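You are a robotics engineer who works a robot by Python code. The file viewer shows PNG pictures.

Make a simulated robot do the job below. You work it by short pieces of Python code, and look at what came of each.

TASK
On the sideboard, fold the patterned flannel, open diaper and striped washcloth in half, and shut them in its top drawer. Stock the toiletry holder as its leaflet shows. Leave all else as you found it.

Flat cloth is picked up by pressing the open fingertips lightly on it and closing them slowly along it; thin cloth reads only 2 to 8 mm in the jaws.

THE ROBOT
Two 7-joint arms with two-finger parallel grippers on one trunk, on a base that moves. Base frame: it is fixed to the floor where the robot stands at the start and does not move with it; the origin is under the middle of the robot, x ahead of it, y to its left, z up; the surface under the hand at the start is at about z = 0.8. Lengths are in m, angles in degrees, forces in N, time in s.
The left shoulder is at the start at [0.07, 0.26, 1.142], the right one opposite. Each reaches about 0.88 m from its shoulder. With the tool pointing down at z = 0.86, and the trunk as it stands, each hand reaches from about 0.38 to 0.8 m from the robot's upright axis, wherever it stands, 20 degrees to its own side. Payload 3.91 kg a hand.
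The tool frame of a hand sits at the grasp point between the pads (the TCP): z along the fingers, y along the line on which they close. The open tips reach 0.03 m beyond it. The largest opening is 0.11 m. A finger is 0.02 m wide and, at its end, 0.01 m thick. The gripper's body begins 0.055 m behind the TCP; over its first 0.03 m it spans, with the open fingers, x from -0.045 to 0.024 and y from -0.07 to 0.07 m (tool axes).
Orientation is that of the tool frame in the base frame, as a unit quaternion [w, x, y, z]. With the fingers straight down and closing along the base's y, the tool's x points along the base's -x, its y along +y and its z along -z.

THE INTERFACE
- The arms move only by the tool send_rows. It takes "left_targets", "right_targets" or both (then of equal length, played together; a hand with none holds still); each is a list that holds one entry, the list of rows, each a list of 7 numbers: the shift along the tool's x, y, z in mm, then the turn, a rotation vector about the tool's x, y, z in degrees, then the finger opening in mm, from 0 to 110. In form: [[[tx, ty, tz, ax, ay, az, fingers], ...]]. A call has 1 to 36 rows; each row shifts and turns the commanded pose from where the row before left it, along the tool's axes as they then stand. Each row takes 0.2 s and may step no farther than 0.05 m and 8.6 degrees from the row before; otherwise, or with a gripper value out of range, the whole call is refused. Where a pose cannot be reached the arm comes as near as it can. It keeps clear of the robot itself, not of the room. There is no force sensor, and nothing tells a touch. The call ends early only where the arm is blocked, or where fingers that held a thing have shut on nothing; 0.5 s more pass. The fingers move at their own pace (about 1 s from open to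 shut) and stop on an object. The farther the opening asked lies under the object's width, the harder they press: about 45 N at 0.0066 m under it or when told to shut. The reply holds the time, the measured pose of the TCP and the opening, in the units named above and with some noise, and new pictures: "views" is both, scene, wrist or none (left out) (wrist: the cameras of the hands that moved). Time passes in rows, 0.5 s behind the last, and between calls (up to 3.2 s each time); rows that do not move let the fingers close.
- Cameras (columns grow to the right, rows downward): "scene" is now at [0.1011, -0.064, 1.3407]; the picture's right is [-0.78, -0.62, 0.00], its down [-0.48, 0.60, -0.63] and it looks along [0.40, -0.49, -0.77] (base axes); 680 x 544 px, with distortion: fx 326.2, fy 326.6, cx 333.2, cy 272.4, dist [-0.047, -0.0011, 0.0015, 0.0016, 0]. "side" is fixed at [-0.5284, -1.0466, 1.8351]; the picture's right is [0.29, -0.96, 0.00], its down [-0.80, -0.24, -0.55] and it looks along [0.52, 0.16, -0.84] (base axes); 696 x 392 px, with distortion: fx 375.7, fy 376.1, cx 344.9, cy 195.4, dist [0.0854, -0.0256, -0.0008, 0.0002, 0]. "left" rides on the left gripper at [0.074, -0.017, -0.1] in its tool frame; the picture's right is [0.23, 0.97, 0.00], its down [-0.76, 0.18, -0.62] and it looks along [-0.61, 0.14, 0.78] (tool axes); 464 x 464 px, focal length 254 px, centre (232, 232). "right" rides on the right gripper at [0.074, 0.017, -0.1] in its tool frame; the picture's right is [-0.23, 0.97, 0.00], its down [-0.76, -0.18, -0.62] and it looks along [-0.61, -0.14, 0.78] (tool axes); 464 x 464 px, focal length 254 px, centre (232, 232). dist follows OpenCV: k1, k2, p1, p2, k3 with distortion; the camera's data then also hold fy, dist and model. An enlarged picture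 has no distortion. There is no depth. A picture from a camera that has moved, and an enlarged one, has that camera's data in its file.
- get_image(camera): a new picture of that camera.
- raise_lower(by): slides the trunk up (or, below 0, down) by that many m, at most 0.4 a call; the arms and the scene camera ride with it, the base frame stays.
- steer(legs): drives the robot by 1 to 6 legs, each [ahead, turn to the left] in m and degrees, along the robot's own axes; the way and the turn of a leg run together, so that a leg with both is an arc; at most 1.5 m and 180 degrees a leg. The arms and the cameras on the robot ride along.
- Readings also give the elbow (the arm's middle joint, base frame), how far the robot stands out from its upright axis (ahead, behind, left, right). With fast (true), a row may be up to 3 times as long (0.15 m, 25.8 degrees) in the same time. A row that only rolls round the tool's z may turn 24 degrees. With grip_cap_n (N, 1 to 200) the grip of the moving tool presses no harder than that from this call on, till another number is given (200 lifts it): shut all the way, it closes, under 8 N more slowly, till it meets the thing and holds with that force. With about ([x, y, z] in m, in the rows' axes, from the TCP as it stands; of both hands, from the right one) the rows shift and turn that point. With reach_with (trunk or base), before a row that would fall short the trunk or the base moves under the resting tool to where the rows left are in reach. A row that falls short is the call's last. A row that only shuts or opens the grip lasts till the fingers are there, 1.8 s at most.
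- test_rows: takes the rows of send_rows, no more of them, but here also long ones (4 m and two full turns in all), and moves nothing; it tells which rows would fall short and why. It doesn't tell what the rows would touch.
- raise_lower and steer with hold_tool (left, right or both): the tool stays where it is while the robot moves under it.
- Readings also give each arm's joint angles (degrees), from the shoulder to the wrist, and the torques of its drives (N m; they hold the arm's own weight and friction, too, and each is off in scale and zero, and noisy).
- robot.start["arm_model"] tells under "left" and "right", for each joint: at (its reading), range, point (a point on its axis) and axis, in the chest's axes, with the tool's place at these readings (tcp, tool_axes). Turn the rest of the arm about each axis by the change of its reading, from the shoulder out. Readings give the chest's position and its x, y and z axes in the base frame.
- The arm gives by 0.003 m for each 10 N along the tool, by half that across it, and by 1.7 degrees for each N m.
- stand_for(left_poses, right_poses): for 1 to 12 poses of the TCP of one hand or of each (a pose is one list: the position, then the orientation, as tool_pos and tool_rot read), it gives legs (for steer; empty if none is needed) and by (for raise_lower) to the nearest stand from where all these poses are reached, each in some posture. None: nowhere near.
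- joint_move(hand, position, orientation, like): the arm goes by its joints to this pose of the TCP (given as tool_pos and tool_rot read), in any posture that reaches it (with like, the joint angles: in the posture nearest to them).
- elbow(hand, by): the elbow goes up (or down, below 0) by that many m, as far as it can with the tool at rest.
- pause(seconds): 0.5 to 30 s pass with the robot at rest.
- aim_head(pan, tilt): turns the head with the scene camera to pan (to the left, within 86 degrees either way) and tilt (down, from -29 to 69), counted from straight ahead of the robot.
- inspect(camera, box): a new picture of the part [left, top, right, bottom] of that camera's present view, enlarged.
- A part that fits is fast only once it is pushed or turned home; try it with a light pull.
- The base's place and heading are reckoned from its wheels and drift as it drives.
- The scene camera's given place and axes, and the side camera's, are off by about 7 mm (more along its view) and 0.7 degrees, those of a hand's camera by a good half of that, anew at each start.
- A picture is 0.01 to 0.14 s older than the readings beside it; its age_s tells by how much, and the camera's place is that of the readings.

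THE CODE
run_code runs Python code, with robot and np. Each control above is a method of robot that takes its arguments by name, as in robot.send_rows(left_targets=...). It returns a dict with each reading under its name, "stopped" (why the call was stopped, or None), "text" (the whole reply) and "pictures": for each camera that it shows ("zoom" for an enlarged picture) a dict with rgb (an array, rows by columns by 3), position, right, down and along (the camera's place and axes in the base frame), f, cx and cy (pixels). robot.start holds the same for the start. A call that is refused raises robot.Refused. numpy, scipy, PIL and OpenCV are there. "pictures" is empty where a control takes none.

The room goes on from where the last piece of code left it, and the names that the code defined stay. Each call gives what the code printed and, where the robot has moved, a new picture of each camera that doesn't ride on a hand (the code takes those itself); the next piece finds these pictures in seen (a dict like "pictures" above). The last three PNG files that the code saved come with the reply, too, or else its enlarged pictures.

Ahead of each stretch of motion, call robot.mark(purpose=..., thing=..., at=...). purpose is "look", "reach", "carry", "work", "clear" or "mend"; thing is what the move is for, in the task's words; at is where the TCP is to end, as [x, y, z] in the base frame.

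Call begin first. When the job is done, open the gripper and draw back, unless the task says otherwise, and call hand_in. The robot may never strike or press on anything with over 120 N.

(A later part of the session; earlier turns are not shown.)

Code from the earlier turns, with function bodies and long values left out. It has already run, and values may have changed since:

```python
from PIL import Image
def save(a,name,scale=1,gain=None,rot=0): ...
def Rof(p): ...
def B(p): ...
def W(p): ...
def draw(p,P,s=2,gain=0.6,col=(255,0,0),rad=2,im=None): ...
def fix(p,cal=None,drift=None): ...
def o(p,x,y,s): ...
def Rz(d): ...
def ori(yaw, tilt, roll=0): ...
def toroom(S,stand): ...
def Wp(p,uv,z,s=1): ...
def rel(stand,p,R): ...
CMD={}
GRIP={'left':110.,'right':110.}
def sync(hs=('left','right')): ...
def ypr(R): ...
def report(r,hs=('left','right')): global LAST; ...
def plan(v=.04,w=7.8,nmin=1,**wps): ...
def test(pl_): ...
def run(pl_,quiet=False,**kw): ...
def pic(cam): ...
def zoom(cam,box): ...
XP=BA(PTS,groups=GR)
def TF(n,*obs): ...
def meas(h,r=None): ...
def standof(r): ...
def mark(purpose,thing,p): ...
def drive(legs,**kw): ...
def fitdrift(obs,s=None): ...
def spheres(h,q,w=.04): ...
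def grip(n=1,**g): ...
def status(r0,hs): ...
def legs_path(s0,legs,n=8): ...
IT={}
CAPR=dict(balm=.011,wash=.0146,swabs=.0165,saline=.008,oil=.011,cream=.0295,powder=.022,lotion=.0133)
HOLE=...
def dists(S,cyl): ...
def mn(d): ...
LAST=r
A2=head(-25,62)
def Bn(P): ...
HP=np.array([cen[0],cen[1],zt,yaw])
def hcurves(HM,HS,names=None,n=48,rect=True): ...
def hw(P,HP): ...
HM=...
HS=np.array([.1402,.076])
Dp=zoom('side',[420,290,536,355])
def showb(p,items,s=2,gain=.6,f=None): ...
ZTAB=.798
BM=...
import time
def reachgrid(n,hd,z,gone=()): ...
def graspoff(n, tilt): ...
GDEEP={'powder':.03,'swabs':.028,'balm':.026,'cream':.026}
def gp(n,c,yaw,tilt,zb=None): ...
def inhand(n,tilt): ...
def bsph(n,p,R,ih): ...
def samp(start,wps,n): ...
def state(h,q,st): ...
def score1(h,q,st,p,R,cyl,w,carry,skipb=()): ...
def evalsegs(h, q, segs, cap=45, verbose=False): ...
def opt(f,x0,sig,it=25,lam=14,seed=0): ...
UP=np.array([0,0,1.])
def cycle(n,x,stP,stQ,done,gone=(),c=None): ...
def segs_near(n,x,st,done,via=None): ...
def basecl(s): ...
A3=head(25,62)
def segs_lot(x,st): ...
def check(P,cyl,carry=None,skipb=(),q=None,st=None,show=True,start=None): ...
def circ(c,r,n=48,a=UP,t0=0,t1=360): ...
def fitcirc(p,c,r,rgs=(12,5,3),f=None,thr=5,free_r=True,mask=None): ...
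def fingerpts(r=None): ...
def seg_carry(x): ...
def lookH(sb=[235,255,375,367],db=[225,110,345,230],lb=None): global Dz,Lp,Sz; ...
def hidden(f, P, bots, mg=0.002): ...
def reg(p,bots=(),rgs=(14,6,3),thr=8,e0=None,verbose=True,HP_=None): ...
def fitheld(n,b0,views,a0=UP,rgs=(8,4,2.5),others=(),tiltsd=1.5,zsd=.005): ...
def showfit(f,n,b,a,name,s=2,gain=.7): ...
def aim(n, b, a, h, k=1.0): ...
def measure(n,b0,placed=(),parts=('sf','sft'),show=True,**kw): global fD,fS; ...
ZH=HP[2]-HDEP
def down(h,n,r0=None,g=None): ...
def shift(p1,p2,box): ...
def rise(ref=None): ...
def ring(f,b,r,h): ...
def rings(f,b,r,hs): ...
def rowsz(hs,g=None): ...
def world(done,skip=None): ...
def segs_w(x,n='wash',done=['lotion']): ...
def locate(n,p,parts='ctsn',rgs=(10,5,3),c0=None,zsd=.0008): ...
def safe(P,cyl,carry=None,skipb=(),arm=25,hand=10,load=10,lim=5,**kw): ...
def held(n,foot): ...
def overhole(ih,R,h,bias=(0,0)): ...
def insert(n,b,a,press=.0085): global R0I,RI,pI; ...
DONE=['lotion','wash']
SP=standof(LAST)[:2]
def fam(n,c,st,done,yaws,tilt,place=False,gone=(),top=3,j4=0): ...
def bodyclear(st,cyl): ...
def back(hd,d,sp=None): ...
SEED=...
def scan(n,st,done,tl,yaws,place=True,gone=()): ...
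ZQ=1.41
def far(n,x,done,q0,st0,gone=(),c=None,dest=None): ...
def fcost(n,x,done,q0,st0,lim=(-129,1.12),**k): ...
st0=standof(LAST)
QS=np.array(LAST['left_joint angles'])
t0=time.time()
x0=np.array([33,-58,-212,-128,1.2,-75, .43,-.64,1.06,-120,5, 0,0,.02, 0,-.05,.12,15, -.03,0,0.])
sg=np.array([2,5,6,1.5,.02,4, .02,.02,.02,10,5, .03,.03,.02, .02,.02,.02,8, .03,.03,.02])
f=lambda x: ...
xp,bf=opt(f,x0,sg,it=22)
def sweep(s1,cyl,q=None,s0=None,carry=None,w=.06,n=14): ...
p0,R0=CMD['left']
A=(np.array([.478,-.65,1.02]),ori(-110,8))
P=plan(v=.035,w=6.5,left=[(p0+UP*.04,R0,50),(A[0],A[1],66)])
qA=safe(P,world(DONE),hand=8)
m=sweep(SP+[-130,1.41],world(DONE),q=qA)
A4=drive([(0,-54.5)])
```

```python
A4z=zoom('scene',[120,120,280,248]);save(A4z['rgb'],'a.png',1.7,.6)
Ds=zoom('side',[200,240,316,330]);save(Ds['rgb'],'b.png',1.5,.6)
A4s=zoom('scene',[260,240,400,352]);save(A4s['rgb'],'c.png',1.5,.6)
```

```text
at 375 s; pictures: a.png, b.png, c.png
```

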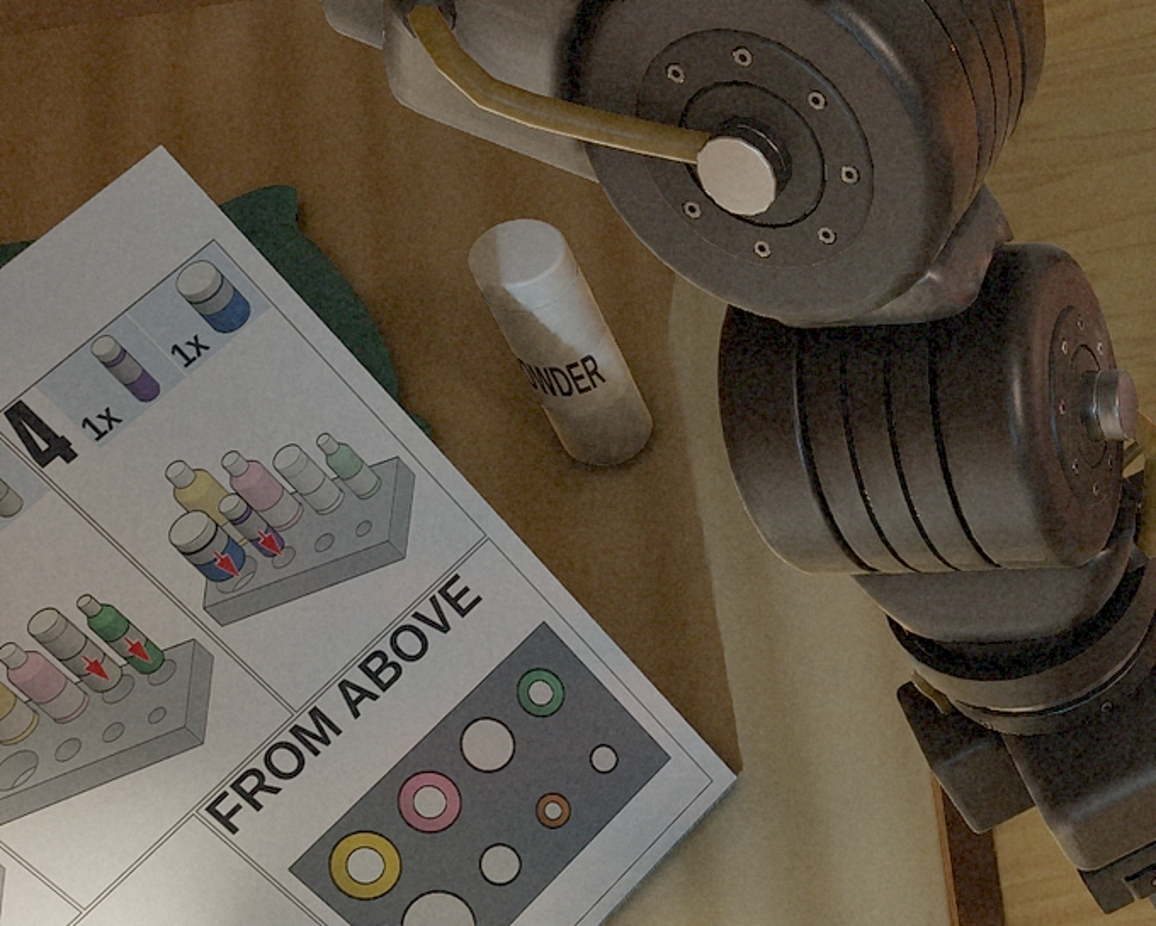

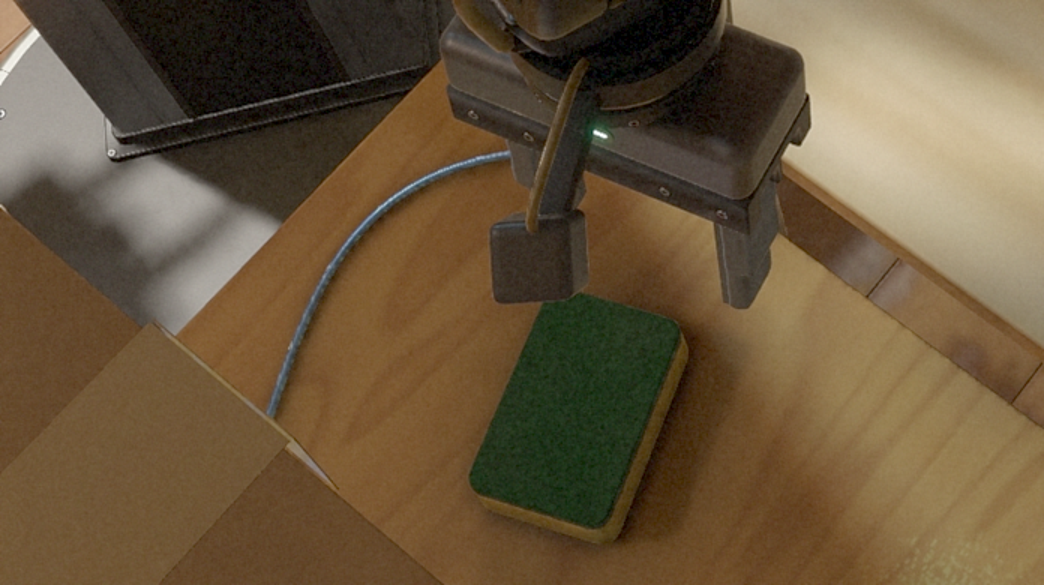

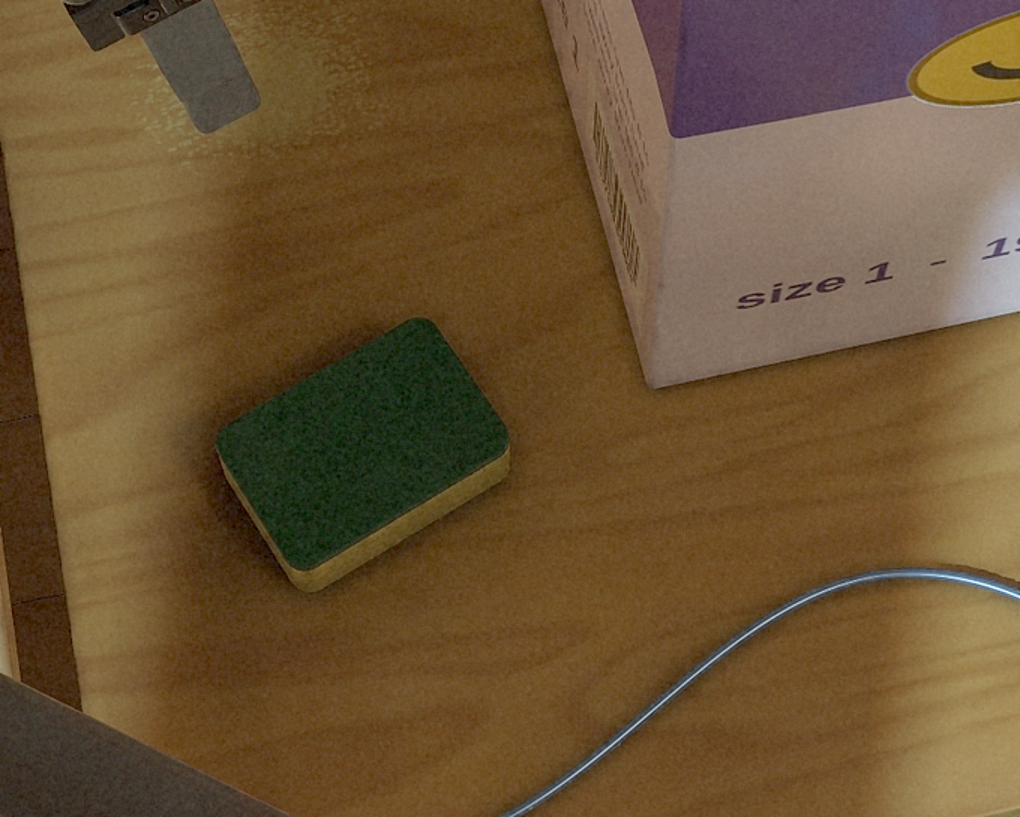

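```python
XP['sponge']=B(TF('sponge',o(A3,930,729,2),o(Ds,579,411,1.5),o(A2,886,453,2)))
XP['cfoot']=B(TF('cfoot',o(A3,1010,787,2),o(A2,953,494,2)))
fitdrift([('lTR',o(A4z,161,145,1.7)),('lBR',o(A4z,738,775,1.7)),('sponge',o(A4s,362,443,1.5)),('cfoot',o(A4s,653,389,1.5))])
TF('powder',o(Dp,573,268,1.5),o(A4z,517,252,1.7));print(Wp(A4z,(517,252),ZTAB+.107,1.7),Wp(Dp,(573,268),ZTAB+.107,1.5))
st=standof(LAST);print(basecl(st),LAST['robot x, y, heading'])
QS=np.array(LAST['left_joint angles']);n='powder'
def segs_reach(n,x,st,q0,done,gone=()):
    tl,yp,zP=x[:3];cyl=[k for k in world(done,n) if k[0] not in gone];cy0=[k for k in world(done) if k[0] not in gone];w=2*CAPR[n]+.028;pg,Rg=gp(n,IT[n][:2],yp,tl);pre=pg-Rg[:,2]*.025+UP*.03;dz=st[3]-zP;p0,R0=state('left',q0,st);y0=ypr(R0)[0];y0=y0-360 if y0>60 else y0;t0_=ypr(R0)[1]
    return [dict(name='reach',st=st,cyl=cy0,w=w,n=14,wps=[((p0+pre+UP*dz)/2+x[3:6],ori((y0+yp)/2,(t0_+tl)/2)),(pre+UP*dz,Rg)]),dict(name='grasp',st=st[:3]+[zP],cyl=cyl,w=w,n=2,wps=[(pg,Rg)])]
def rc_(x):
    c,w,T,Q=evalsegs('left',QS,segs_reach(n,x,st,QS,DONE));return c+max(0,32-Q[-1][3])**2*.3+max(0,x[0]-33)*3
xr,bf=opt(rc_,[32,-60,1.22,-.03,-.05,.01],[1.5,4,.015,.02,.02,.02],it=14);print(xr.round(3),bf);evalsegs('left',QS,segs_reach(n,xr,st,QS,DONE),verbose=True)[:3]
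```

```text
sponge [ 0.0072 -0.7867  0.7737] [0.0033, 0.0057, 0.0042]
cfoot [-0.1066 -0.8014  0.7483] [0.0009, 0.0009]
drift [0.0055 0.0032] 2.6063661057397196 res [ 3.3  0.4 -0.1  1.4  0.1  0.5 -4.  -8.2] stand [   0.063   -0.335 -128.294    1.41 ]
powder [ 0.2739 -1.2825  0.9034] [0.0027, 0.0027]
[ 0.2761 -1.282   0.905 ] [ 0.2703 -1.2821  0.905 ]
{'sb': 0.05, 'leg': 0.058, 'desk': 0.022} [-0.0779, -0.3307, -151.0]
[ 33.015 -63.234   1.245  -0.097  -0.024   0.006] 13.39344332439958
    reach [-128.29    1.41] [  92.   53. -113.   45.  -59.  -13.  -31.] worst 71 lim5 elb [ 0.29 -0.92  1.41]
    grasp [-128.29    1.25] [  84.   47. -114.   32.  -51.   -6.  -33.] worst 42 arm-leaflet elb [ 0.26 -0.93  1.2 ]
at 375 s; pictures: none, as the robot has not moved
```

```python
IT['powder'][:2]=[.274,-1.282];tl,yp,zP=33,-61,1.238
sg_=segs_reach(n,[tl,yp,zP,-.07,-.03,.006],st,QS,DONE)
P=plan(v=.036,w=7,left=[(p_,R_,72) for p_,R_ in sg_[0]['wps']]);q1=safe(P,world(DONE),arm=35,hand=25);test(P)
assert sweep(st[:3]+[zP],world(DONE),q=q1,w=.072)>20
mark('reach','powder',gp(n,IT[n][:2],yp,tl)[0]);run(P,quiet=True)
r=robot.raise_lower(by=zP-standof(LAST)[3]);LAST=r;sync();report(r,['left'])
Lz=zoom('left',[110,80,370,340]);Image.fromarray(showb(Lz,{n:[*IT[n][:2],ZTAB]},2,.55)).save('a.png')
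Dz=zoom('side',[410,250,550,355]);save(Dz['rgb'],'b.png',1.6,.55)
```

```text
17 rows; q [  93.   52. -113.   43.  -60.  -13.  -29.] maxdq 9 {'lim4': 22, 'lim5': 23}
test: every row is in reach
sweep {'hand-leaflet': 29, 'body-tab': 49, 'arm-leaflet': 67}
t 381.4 stopped None stand [   0.064   -0.336 -128.294    1.238]
  left [ 0.2636 -1.2628  0.9628] [-61.   32.8  -0.2] err [0. 0. 0.] 0.0 grip 0.0714 
     q [  92.    51.3 -111.6   42.1  -60.7  -12.8  -30.1] elb [ 0.24 -0.94  1.24] leaflet -0.055 
     tq [21.06, -0.85, 4.86, -3.51, 0.63, -0.39, -0.05]
at 381 s; pictures: scene, side, a.png, b.png
```

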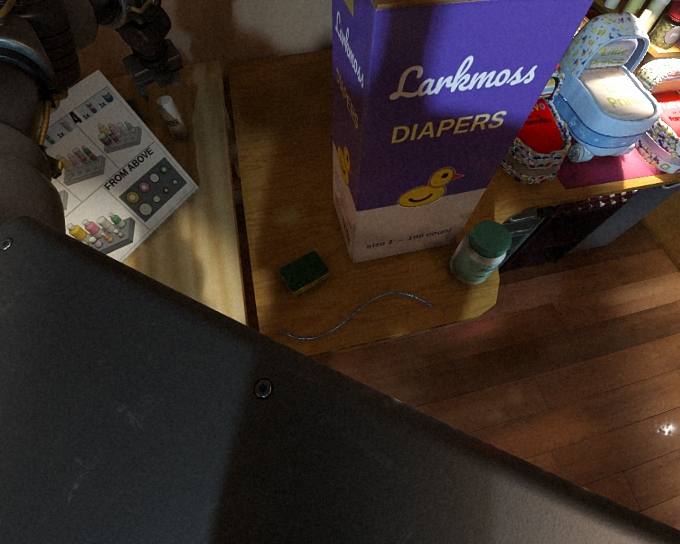

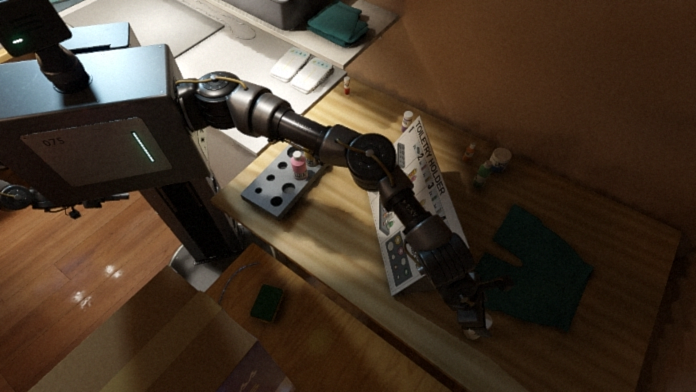

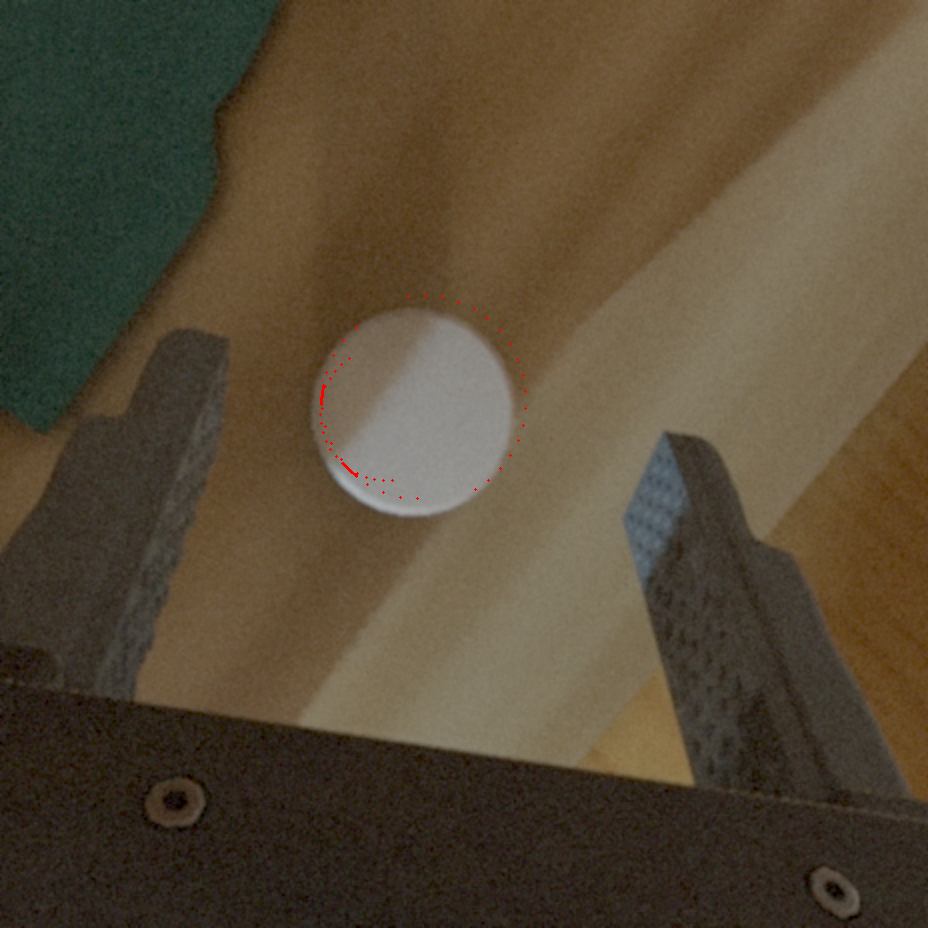

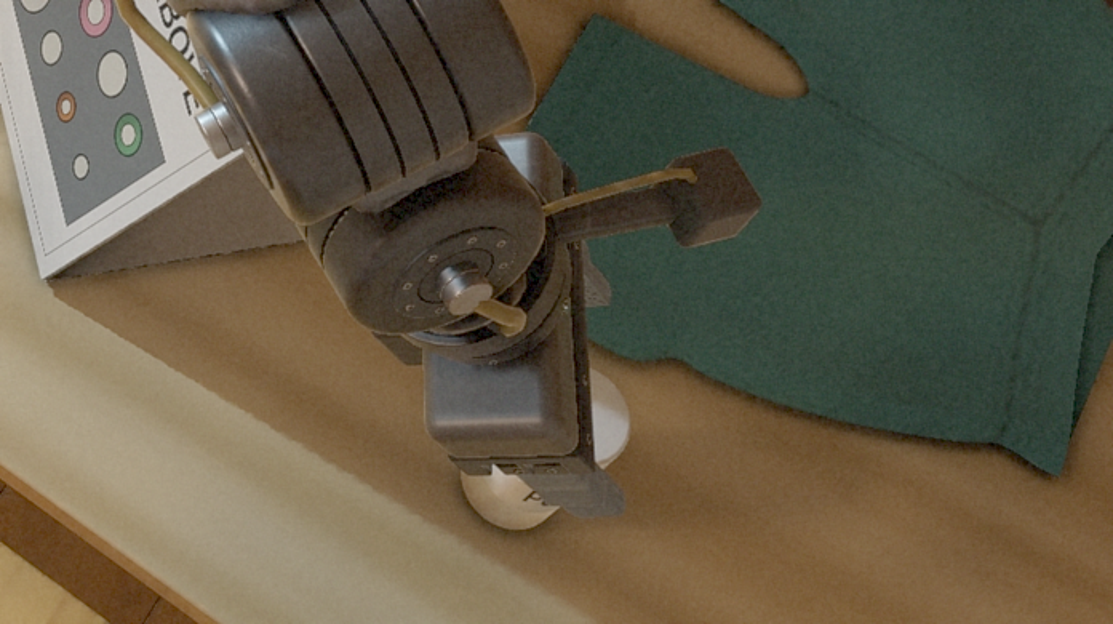

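```python
def topfit(n,p,c0=None,rgs=(12,5,3),mask=None):
    c0=IT[n][:2] if c0 is None else c0;c,r=fitcirc(p,np.array([c0[0],c0[1],ZTAB+BM[n][0]-.001]),CAPR[n],rgs,mask=mask);return c,r
c,r_=topfit(n,Lz,Wp(Lz,(412,412),ZTAB+.106,2),(5,3));IT[n][:2]=c[:2]
pg,Rg=gp(n,c,yp,tl);P=plan(v=.010,left=[(pg,Rg,GRIP['left'])]);safe(P,world(DONE,n),arm=30,hand=15)
r0=LAST;run(P,quiet=True);status(r0,['left'])
Lz=zoom('left',[110,100,370,360]);c2,r_=topfit(n,Lz,rgs=(8,4,3));p,R=meas('left');off=R.T@(c2-p)*1000;print('top in tool',off.round(1),'want',(R.T@(c-pg)*1000).round(1))
save(Lz['rgb'],'a.png',1.6,.55)
assert abs(off[1])<1.8
run(grip(left=0));Lg=zoom('left',[110,100,370,360]);save(np.hstack([Lz['rgb'],Lg['rgb']]),'a.png',1.4,.55)
```

```text
circle [ 0.274  -1.2782] z 0.904 dia 41.3 n 72 med 0.23
7 rows; q [  85.   48. -112.   34.  -54.   -9.  -31.] maxdq 2 {'lim5': 23, 'hand-leaflet': 26, 'arm-leaflet': 43}
  left tip [ 0.2731 -1.2766  0.8821] err [-0.2  0.1 -1.2] dF [-1.3  1.1  1.2] grip 0.0714
  circle [ 0.2733 -1.2788] z 0.904 dia 42.4 n 59 med 0.27
top in tool [ 4.2  0.8 11.2] want [ 3.2 -0.  12. ]
t 384.1 stopped None stand [   0.064   -0.336 -128.294    1.238]
  left [ 0.2692 -1.2704  0.9111] [-61.   33.1   0.5] err [-0.3 -0.3 -1.2] 0.6 grip 0.0405 
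     q [  84.2   47.7 -111.7   33.3  -53.9   -9.   -32.3] elb [ 0.22 -0.94  1.2 ] leaflet -0.054 
     tq [21.19, 1.68, 3.3, -3.52, 0.43, -0.29, -0.1]
at 384 s; pictures: scene, side, a.png
```

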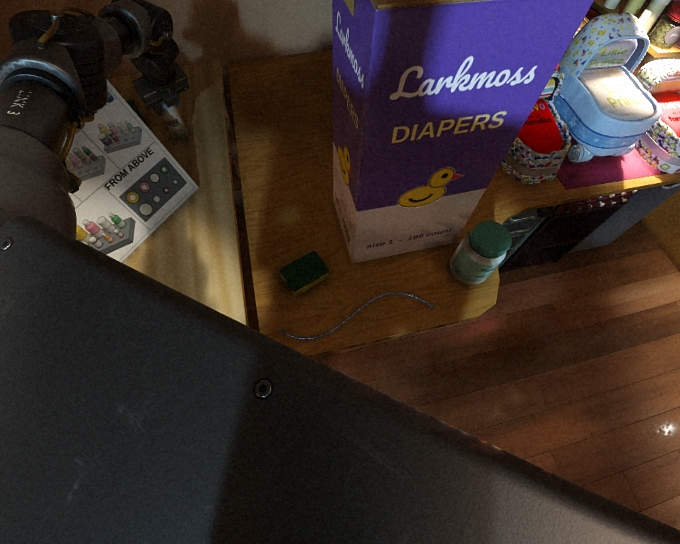

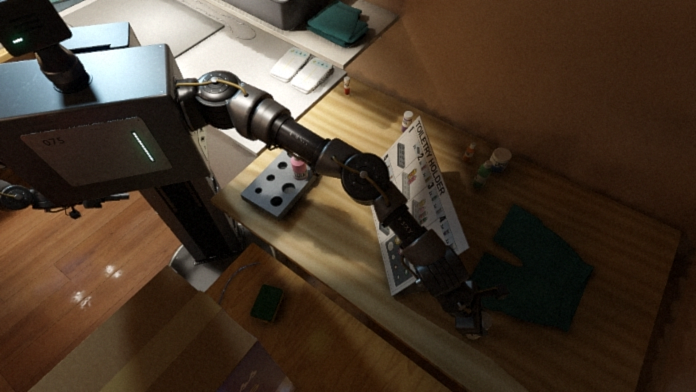

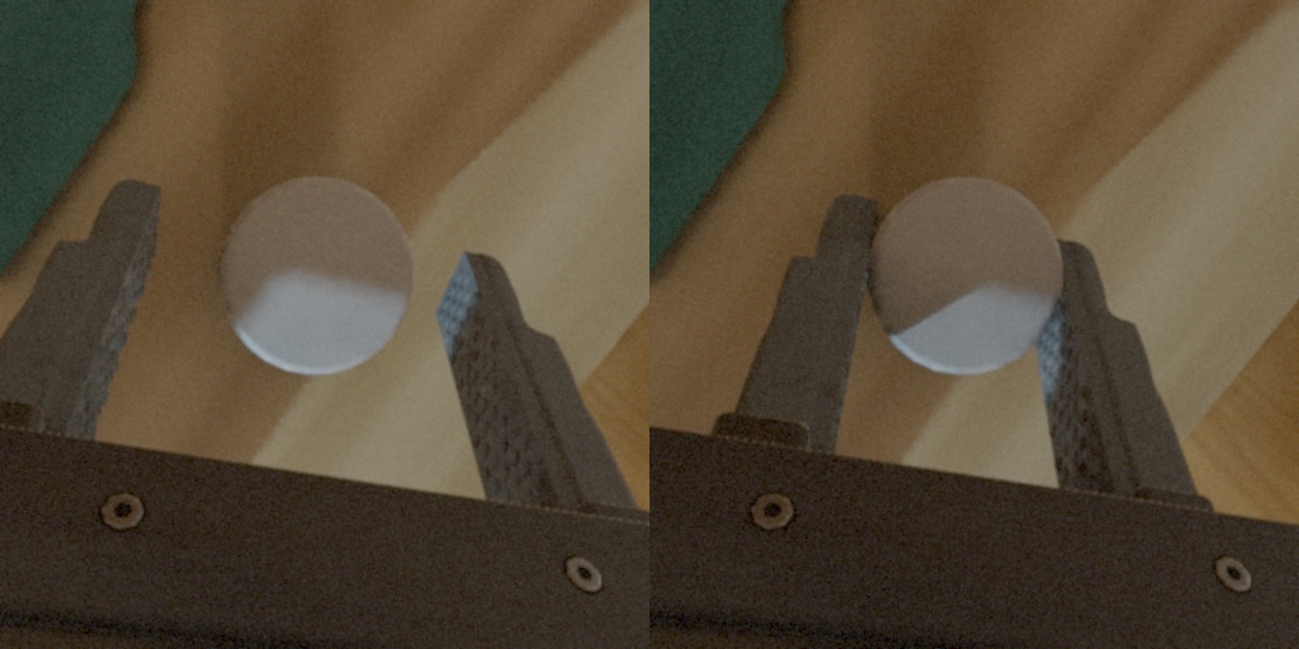

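```python
ih=held('powder',[*c2[:2],ZTAB]);D3=DONE+['powder']
for sp in([.07,-.34],[.10,-.344]):
    print('base',sp)
    for n_,dn,gone,zs,tls in(('oil',D3,(),(1.15,1.25),(25,33,42)),('saline',D3+['oil'],(),(1.15,1.25),(25,33,42)),('cream',D3+['oil'],('saline',),(1.09,1.13),(50,57,64,72))):
        for tl_ in tls:
            best=[]
            for hd in(-105,-115,-125):
                for z in zs:
                    r=fam(n_,IT[n_][:2],sp+[hd,z],dn,range(-100,-30,6),tl_,top=1,gone=gone,j4=20)
                    if r:best.append((r[0][0],hd,z,r[0][1:]))
            print(' ',n_,tl_,max(best) if best else None)
```

```text
base [0.07, -0.34]
  oil 25 (60, -115, 1.25, (-58, 68, 'leaflet', 22, 64, 'cream', [69, 72, -77, 24, -57, -1, -81], [0.54, -0.79, 1.2]))
  oil 33 (55, -115, 1.25, (-82, 55, 'leaflet', 40, 61, 'cream', [51, 82, -69, 42, -41, 12, -91], [0.58, -0.73, 1.21]))
  oil 42 (40, -115, 1.25, (-94, 40, 'leaflet', 41, 59, 'cream', [9, 82, -26, 43, -32, 20, -102], [0.6, -0.7, 1.19]))
  saline 25 (51, -115, 1.25, (-52, 51, 'leaflet', 22, 52, 'cream', [30, 77, -26, 24, -56, -9, -91], [0.58, -0.73, 1.18]))
  saline 33 (60, -115, 1.15, (-82, 62, 'leaflet', 41, 57, 'cream', [-20, 106, -57, 54, 16, 28, -40], [0.59, -0.71, 1.22]))
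  saline 42 (60, -115, 1.15, (-88, 61, 'shelf', 24, 54, 'cream', [-42, 104, -62, 47, 48, 14, -23], [0.59, -0.72, 1.19]))
  cream 50 (18, -105, 1.09, (-64, 18, 'leaflet', 20, 40, 'tab', [62, 66, -28, 22, -40, -18, -124], [0.59, -0.72, 1.03]))
  cream 57 (33, -105, 1.09, (-70, 33, 'shelf', 31, 40, 'tab', [50, 71, -31, 33, -34, -5, -115], [0.61, -0.69, 1.02]))
  cream 64 (32, -105, 1.09, (-76, 32, 'shelf', 32, 40, 'tab', [41, 71, -28, 34, -26, 6, -115], [0.62, -0.67, 1.01]))
  cream 72 (35, -115, 1.13, (-70, 35, 'leaflet', 25, 32, 'tab', [52, 83, -122, 37, 29, -6, -40], [0.59, -0.71, 1.07]))
base [0.1, -0.344]
  oil 25 (60, -105, 1.25, (-70, 68, 'leaflet', 21, 62, 'cream', [72, 59, -65, 23, -60, -10, -98], [0.58, -0.77, 1.2]))
  oil 33 (60, -105, 1.25, (-94, 61, 'leaflet', 20, 60, 'cream', [63, 62, -44, 22, -59, -3, -131], [0.6, -0.74, 1.18]))
  oil 42 (54, -115, 1.15, (-100, 54, 'leaflet', 20, 59, 'cream', [-46, 115, -50, 56, 45, 17, -30], [0.58, -0.77, 1.23]))
  saline 25 (60, -115, 1.25, (-82, 60, 'towel', 40, 57, 'cream', [24, 87, -55, 42, -39, 22, -88], [0.63, -0.71, 1.21]))
  saline 33 (60, -115, 1.25, (-88, 63, 'towel', 41, 54, 'cream', [-25, 94, -38, 53, 2, 25, -62], [0.64, -0.7, 1.24]))
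  saline 42 (60, -115, 1.25, (-88, 60, 'towel', 30, 54, 'cream', [-36, 94, -41, 55, 24, 16, -51], [0.64, -0.7, 1.24]))
  cream 50 (36, -125, 1.09, (-76, 36, 'leaflet', 32, 40, 'tab', [120, 105, -109, 34, -44, 7, -113], [0.61, -0.72, 1.05]))
  cream 57 (45, -125, 1.13, (-76, 45, 'leaflet', 26, 40, 'tab', [144, 113, -113, 35, -41, -1, -131], [0.6, -0.7, 1.02]))
  cream 64 (47, -125, 1.13, (-76, 47, 'wash', 25, 40, 'tab', [145, 118, -112, 41, -35, 1, -133], [0.6, -0.69, 1.0]))
  cream 72 (39, -125, 1.09, (-70, 39, 'leaflet', 16, 32, 'tab', [59, 101, -131, 54, 32, -12, -42], [0.61, -0.72, 1.1]))
at 384 s; pictures: none, as the robot has not moved
```

```python
st=standof(LAST);assert sweep(st[:3]+[1.41],world(DONE,n),carry=None,w=.042)>20
mark('carry','powder',[*HOLE[n],.92])
r=robot.raise_lower(by=1.41-st[3]);LAST=r;sync();report(r,['left'])
st=standof(LAST);QS=np.array(LAST['left_joint angles'])
def segs_ret(ih,x,st,q0,done,tl,spQ,gone=(),zQ=1.41):
    n=ih[0];yq,hdQ=x[:2];cyl=[k for k in world(done,n) if k[0] not in gone];Rq=ori(yq,tl);pq=overhole(ih,Rq,.009);p0,R0=state('left',q0,st);yp=ypr(R0)[0];s4=list(spQ)+[hdQ,zQ];wl=2*CAPR[n]
    pB=pq+x[2:5];yB=yq+x[5];pB1=rel(st,Rz(hdQ).T@(pB-[spQ[0],spQ[1],0]),np.eye(3))[0]+UP*(st[3]-zQ);yB1=yB+st[2]-hdQ
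    V2=[(p0*(1-t)+pB1*t+x[6+3*i:9+3*i],ori(yp*(1-t)+yB1*t,tl)) for i,t in enumerate((.33,.67))]
    return [dict(name='in',st=st,cyl=cyl,w=wl,n=16,wps=V2+[(pB1,ori(yB1,tl))],carry=ih),dict(name='hover',st=s4,cyl=cyl,w=wl,n=6,wps=[(pq+UP*.025,Rq),(pq,Rq)],carry=ih,skipb=('holder',)),dict(name='insert',st=s4,cyl=cyl,w=wl+.008,n=1,wps=[(pq-UP*.036,Rq)])]
f=lambda x:evalsegs('left',QS,segs_ret(ih,x,st,QS,DONE,33,[.08,-.34]),cap=55)[0]
xr,bf=opt(f,[-212,-86,-.01,-.09,.085,7,-.08,0,.06,-.07,0,.05],[4,3,.02,.02,.02,6,.02,.02,.02,.02,.02,.02],it=20);print(xr.round(3).tolist(),bf);evalsegs('left',QS,segs_ret(ih,xr,st,QS,DONE,33,[.08,-.34]),verbose=True)[:3]
```

```text
sweep {'hand-leaflet': 30, 'arm-leaflet': 47, 'body-tab': 48}
t 386.9 stopped None stand [   0.064   -0.337 -128.294    1.409]
  left [ 0.2694 -1.2705  1.0823] [-61.   33.1   0.5] err [0. 0. 0.] 0.0 grip 0.0405 
     q [  84.8   47.6 -114.    33.8  -53.5   -7.8  -31. ] elb [ 0.22 -0.94  1.37] leaflet 0.003 
     tq [22.22, 1.45, 3.47, -4.14, 0.59, -0.58, -0.02]
[-208.751, -88.482, 0.027, -0.127, 0.023, 20.818, -0.036, 0.029, 0.141, -0.104, 0.051, 0.069] 27.552757278229215
    in [-128.29    1.41] [  81.   52. -124.  108.  -30.    8. -140.] worst 68 lim5 elb [ 0.3  -0.92  1.35]
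    hover [-88.48   1.41] [  76.   51. -129.  121.  -32.   -2. -154.] worst 54 lim7 elb [ 0.63 -0.64  1.33]
    insert [-88.48   1.41] [  71.   48. -129.  115.  -29.   -2. -157.] worst 33 hand-lotion elb [ 0.62 -0.64  1.3 ]
at 387 s; pictures: scene, side
```

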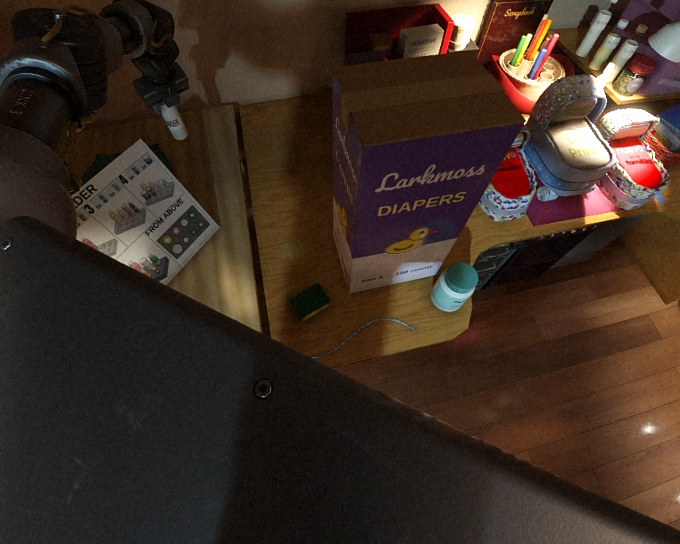

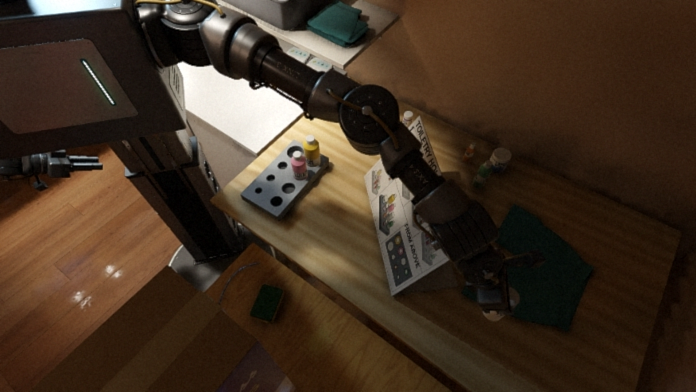

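```python
xr2=np.array([-209,-88,.02,-.115,.035,18,-.07,.01,.06,-.08,.03,.06]);sg_=segs_ret(ih,xr2,st,QS,DONE,33,[.08,-.34]);cyl=world(DONE,n)
print([(w[0].round(3),ypr(w[1])) for w in sg_[0]['wps']])
P=plan(v=.032,w=7,left=[(p_,R_,0) for p_,R_ in sg_[0]['wps']]);q1=safe(P,cyl,ih,arm=35,hand=30,load=25,lim=10);test(P)
for sp in([.064,-.337],[.08,-.34]):sweep(sp+[-85,1.41],cyl,q=q1,carry=ih)
```

```text
[(array([ 0.112, -1.105,  1.112]), array([-117.3,   33. ,   -0. ])), (array([ 0.016, -0.924,  1.08 ]), array([-175.1,   33. ,   -0. ])), (array([ 0.013, -0.798,  0.99 ]), array([128.7,  33. ,  -0. ]))]
26 rows; q [  83.   52. -124.  111.  -32.    8. -140.] maxdq 15 {'lim3': 23, 'lim4': 26, 'lim5': 30}
test: every row is in reach
sweep {'body-tab': 47, 'load-holder': 57, 'hand-carton': 64, 'load-tab': 69, 'hand-lotion': 74, 'load-desk': 83}
sweep {'body-tab': 47, 'load-holder': 59, 'hand-carton': 64, 'load-tab': 69, 'hand-lotion': 72, 'load-desk': 83}
at 387 s; pictures: scene, side
```

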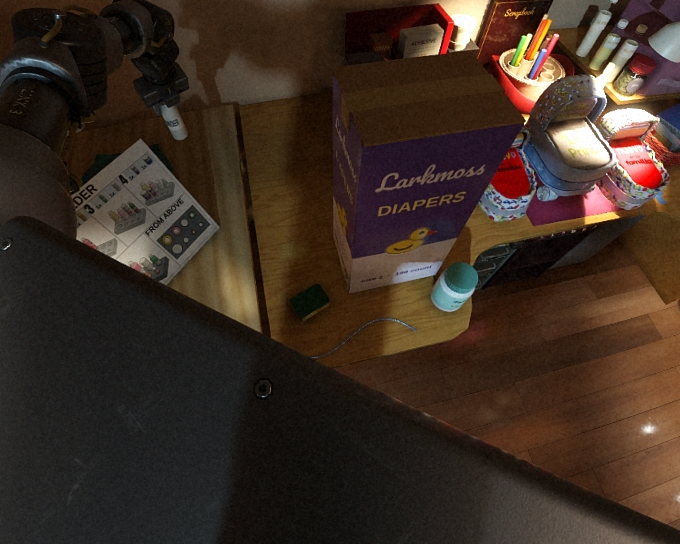

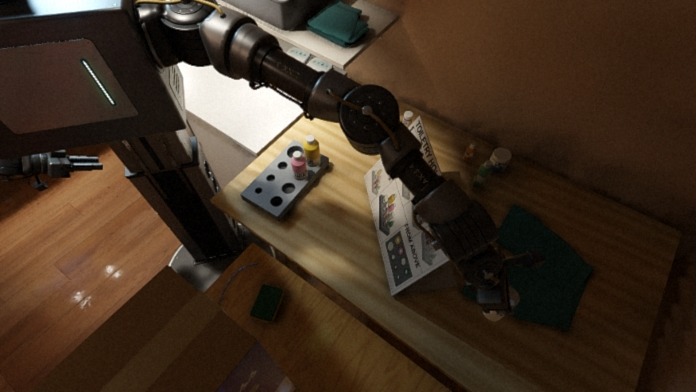

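```python
run(P,quiet=True);print(LAST['left_joint angles'],LAST['left_grip_width'])
legs=[(-.042,0),(0,39.5),(.03,0)];path=legs_path(standof(LAST),legs,2)
for a_,b_ in zip(path[:-1],path[1:]):m=sweep(b_,cyl,s0=a_,carry=ih,n=3);assert m>25
print(path[-1],basecl(path[-1]))
A5=drive(legs);save(A5['rgb'],'a.png',2,.65)
```

```text
[82.5, 51.5, -123.7, 110.4, -31.9, 7.9, -140.3] 0.0405
Traceback (most recent call last):
  File "code249", line 3, in <module>
    for a_,b_ in zip(path[:-1],path[1:]):m=sweep(b_,cyl,s0=a_,carry=ih,n=3);assert m>25
                                           ~~~~~^^^^^^^^^^^^^^^^^^^^^^^^^^^
  File "code241", line 2, in sweep
    s0=np.array(s0 or standof(LAST));s1=np.array(s1);q=np.array(LAST['left_joint angles']) if q is None else q;qr=np.array(LAST['right_joint angles']);W_={}
                ^^^^^^^^^^^^^^^^^^^
ValueError: The truth value of an array with more than one element is ambiguous. Use a.any() or a.all()
at 393 s; pictures: scene, side
```

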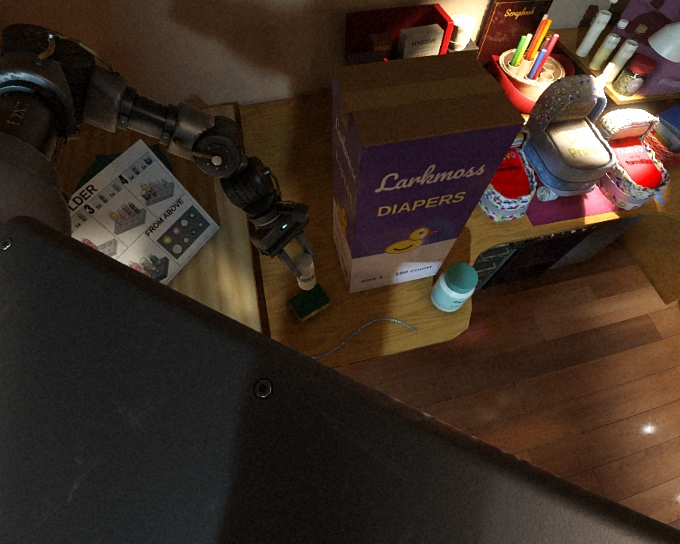

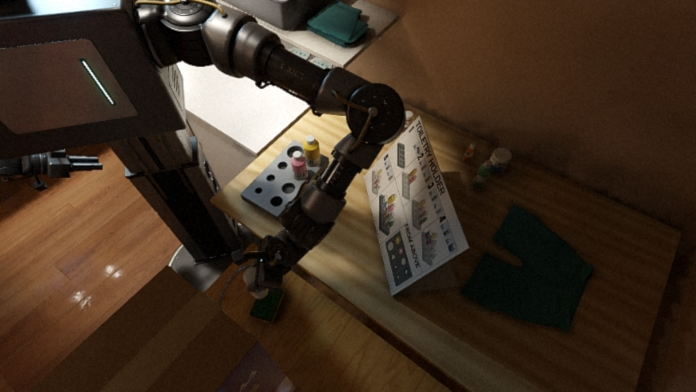

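```python
for a_,b_ in zip(path[:-1],path[1:]):m=sweep(list(b_),cyl,s0=list(a_),carry=ih,n=3);assert m>25
print(path[-1],basecl(path[-1]))
A5=drive(legs);save(A5['rgb'],'a.png',2,.65)
```

```text
sweep {'body-tab': 48, 'hand-carton': 61, 'load-carton': 82, 'load-desk': 83}
sweep {'body-tab': 64, 'hand-carton': 74, 'load-desk': 83}
sweep {'load-tab': 69, 'body-tab': 81, 'load-desk': 83, 'hand-carton': 87}
sweep {'load-holder': 48, 'hand-lotion': 63, 'load-tab': 69}
sweep {'load-holder': 48, 'hand-lotion': 63}
sweep {'load-holder': 58, 'load-tab': 69, 'hand-lotion': 76}
[  0.0899  -0.3333 -88.7936   1.41  ] {'sb': 0.023, 'leg': 0.052, 'desk': 0.023}
t 403.9 stopped None stand [  0.06   -0.33  -85.894   1.41 ]
  left [ 0.3324 -0.7093  0.992 ] [171.7  32.9   0.7] err [0. 0. 0.] 0.0 grip 0.0405 
     q [  82.5   51.5 -123.6  110.4  -32.     7.8 -140.2] elb [ 0.59 -0.65  1.36] leaflet -0.082 
     tq [17.22, 1.66, 6.71, 2.95, 0.8, 0.51, -0.01]
  right [-0.1774 -0.1809  0.8746] [ 20.7  56.8 160.7] err [0. 0. 0.] 0.0 grip 0.0397 
     q [-49.8  52.4 -46.1 100.7 -26.7   8.4 -59.1] elb [-0.51 -0.25  1.23] chest 0.195 
     tq [-10.38, 7.76, -2.54, 3.99, -0.98, 0.73, 0.0]
at 404 s; pictures: scene, side, a.png
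```

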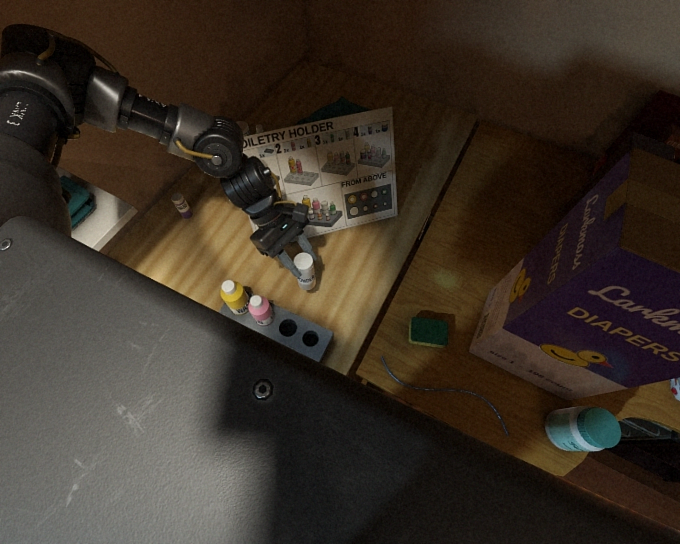

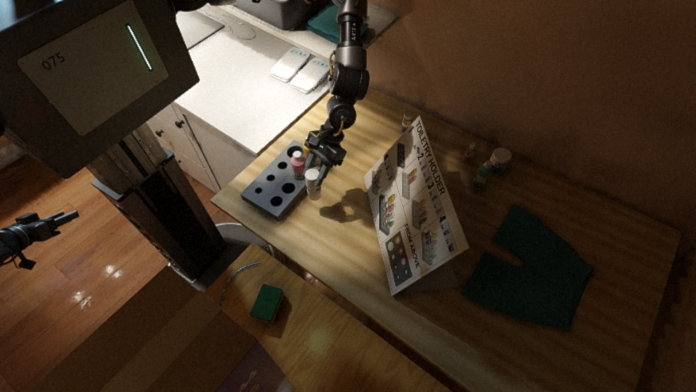

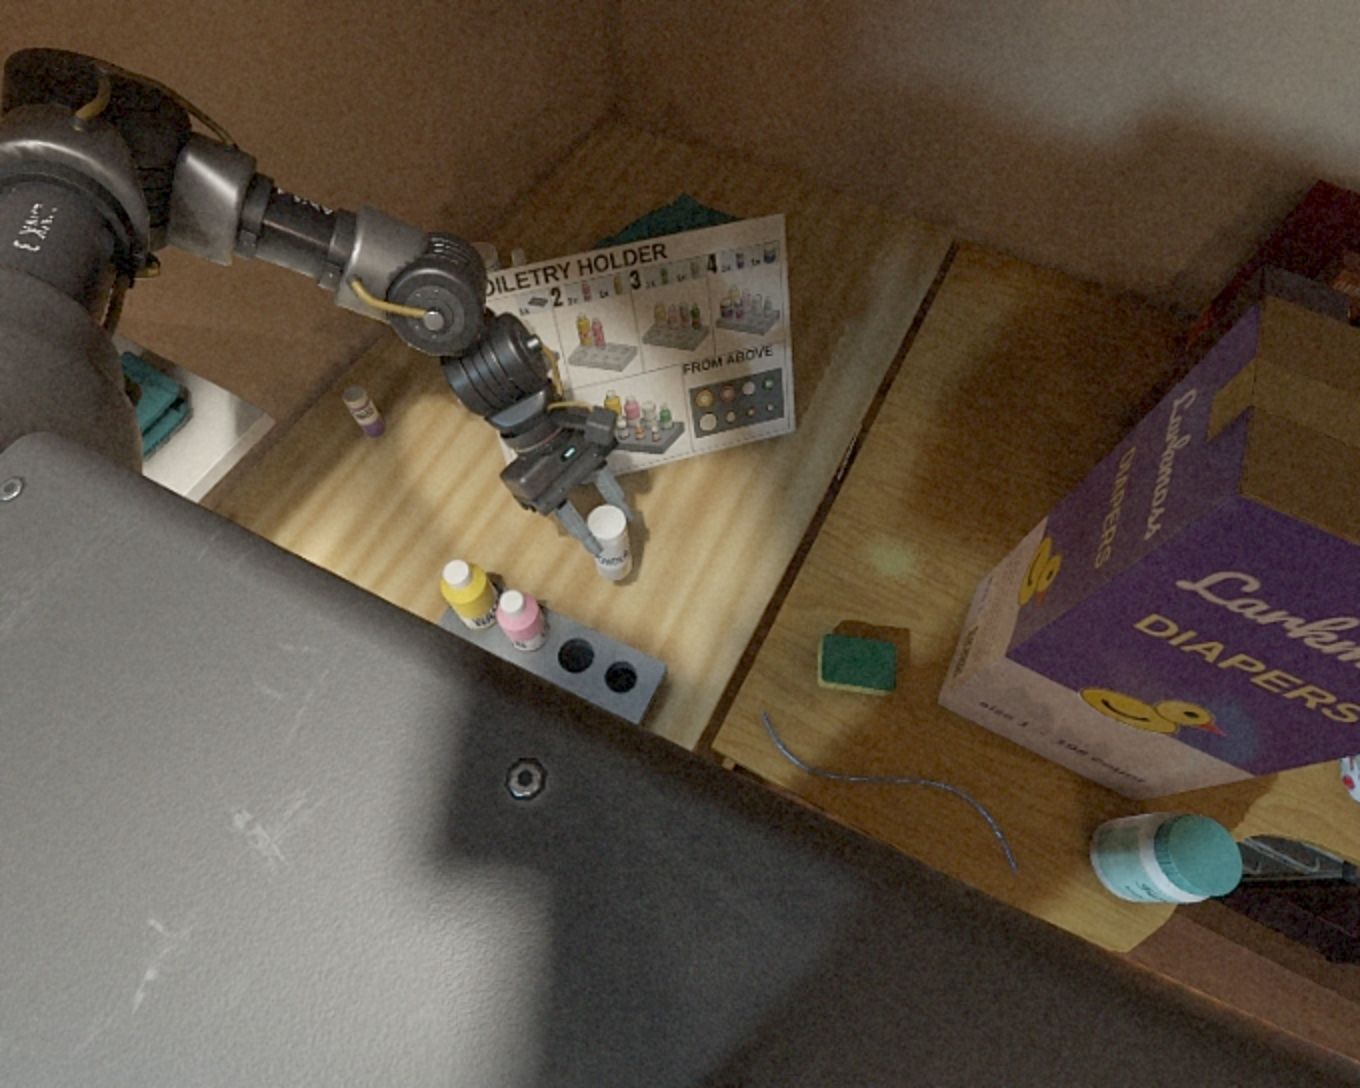

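```python
print(LAST['robot x, y, heading'],LAST['text'][:80])
hc=hw(np.array([[HS[0],HS[1],0],[HS[0],-HS[1],0],[-HS[0],-HS[1],0],[-HS[0],HS[1],0]]),HP)
def topof(n):return B([*HOLE[n],ZH+BM[n][0]])
fitdrift([('shelf',o(A5,274,421,2)),('lTR',o(A5,783,213,2)),('lBR',o(A5,795,429,2)),('sponge',o(A5,857,658,2)),(B(hc[2]),o(A5,666,664,2)),(topof('lotion'),o(A5,512,602,2)),(topof('wash'),o(A5,457,573,2))])
def placed(done):return [(k,np.array([*HOLE[k],ZH])) for k in done]
Lp=pic('left');Sz=zoom('scene',[210,265,350,377])
fL=reg(Lp,placed(DONE));fS=reg(Sz,placed(DONE))
def showreg(f,name,s=2):Image.fromarray(draw(f,Bn(hw(hcurves(HM,HS)[0],HP)),s,.65,col=(0,255,255),rad=1)).save(name)
showreg(fL,'a.png');showreg(fS,'b.png',1.5)
def camshift(f,p,X):
    # where the registered camera says X is, against the arm's own reckoning (room, mm)
    f0=fix(p);R0=Rof(f0);R1=Rof(f);Xb=B(X);return (W(np.array(f0['position'])+R0.T@(R1@(Xb-f['position'])))-X)*1000
X=np.array([*HOLE['powder'],HP[2]]);print('hole in arm frame - model: wrist',camshift(fL,Lp,X).round(1),'head',camshift(fS,Sz,X).round(1))
```

```text
[-0.0743, -0.3363, -108.6] t: 403.9
left_tool_pos: [0.0272, -0.7856, 0.992]
left_tool_rot: [-0.273, 0.262, 
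drift [0.0196 0.0006] 1.3826164507209142 res [-3.5 -3.2 -1.3  0.9 -1.1  0.8  0.6  0.9  1.9  0.4  1.  -0.5  0.3 -0.5] stand [  0.067  -0.329 -87.117   1.41 ]
  reg left rot [ 0.02 -0.01  0.31] mm [ 0.2 -0.5  0.3] in 209 / 286 med 0.47
  reg scene rot [0.04 0.03 0.33] mm [ 1.9 -0.6 -0.6] in 148 / 149 med 0.17
hole in arm frame - model: wrist [ 0.8 -0.1  0.4] head [ 2.5  0.4 -0.4]
at 404 s; pictures: a.png, b.png
```

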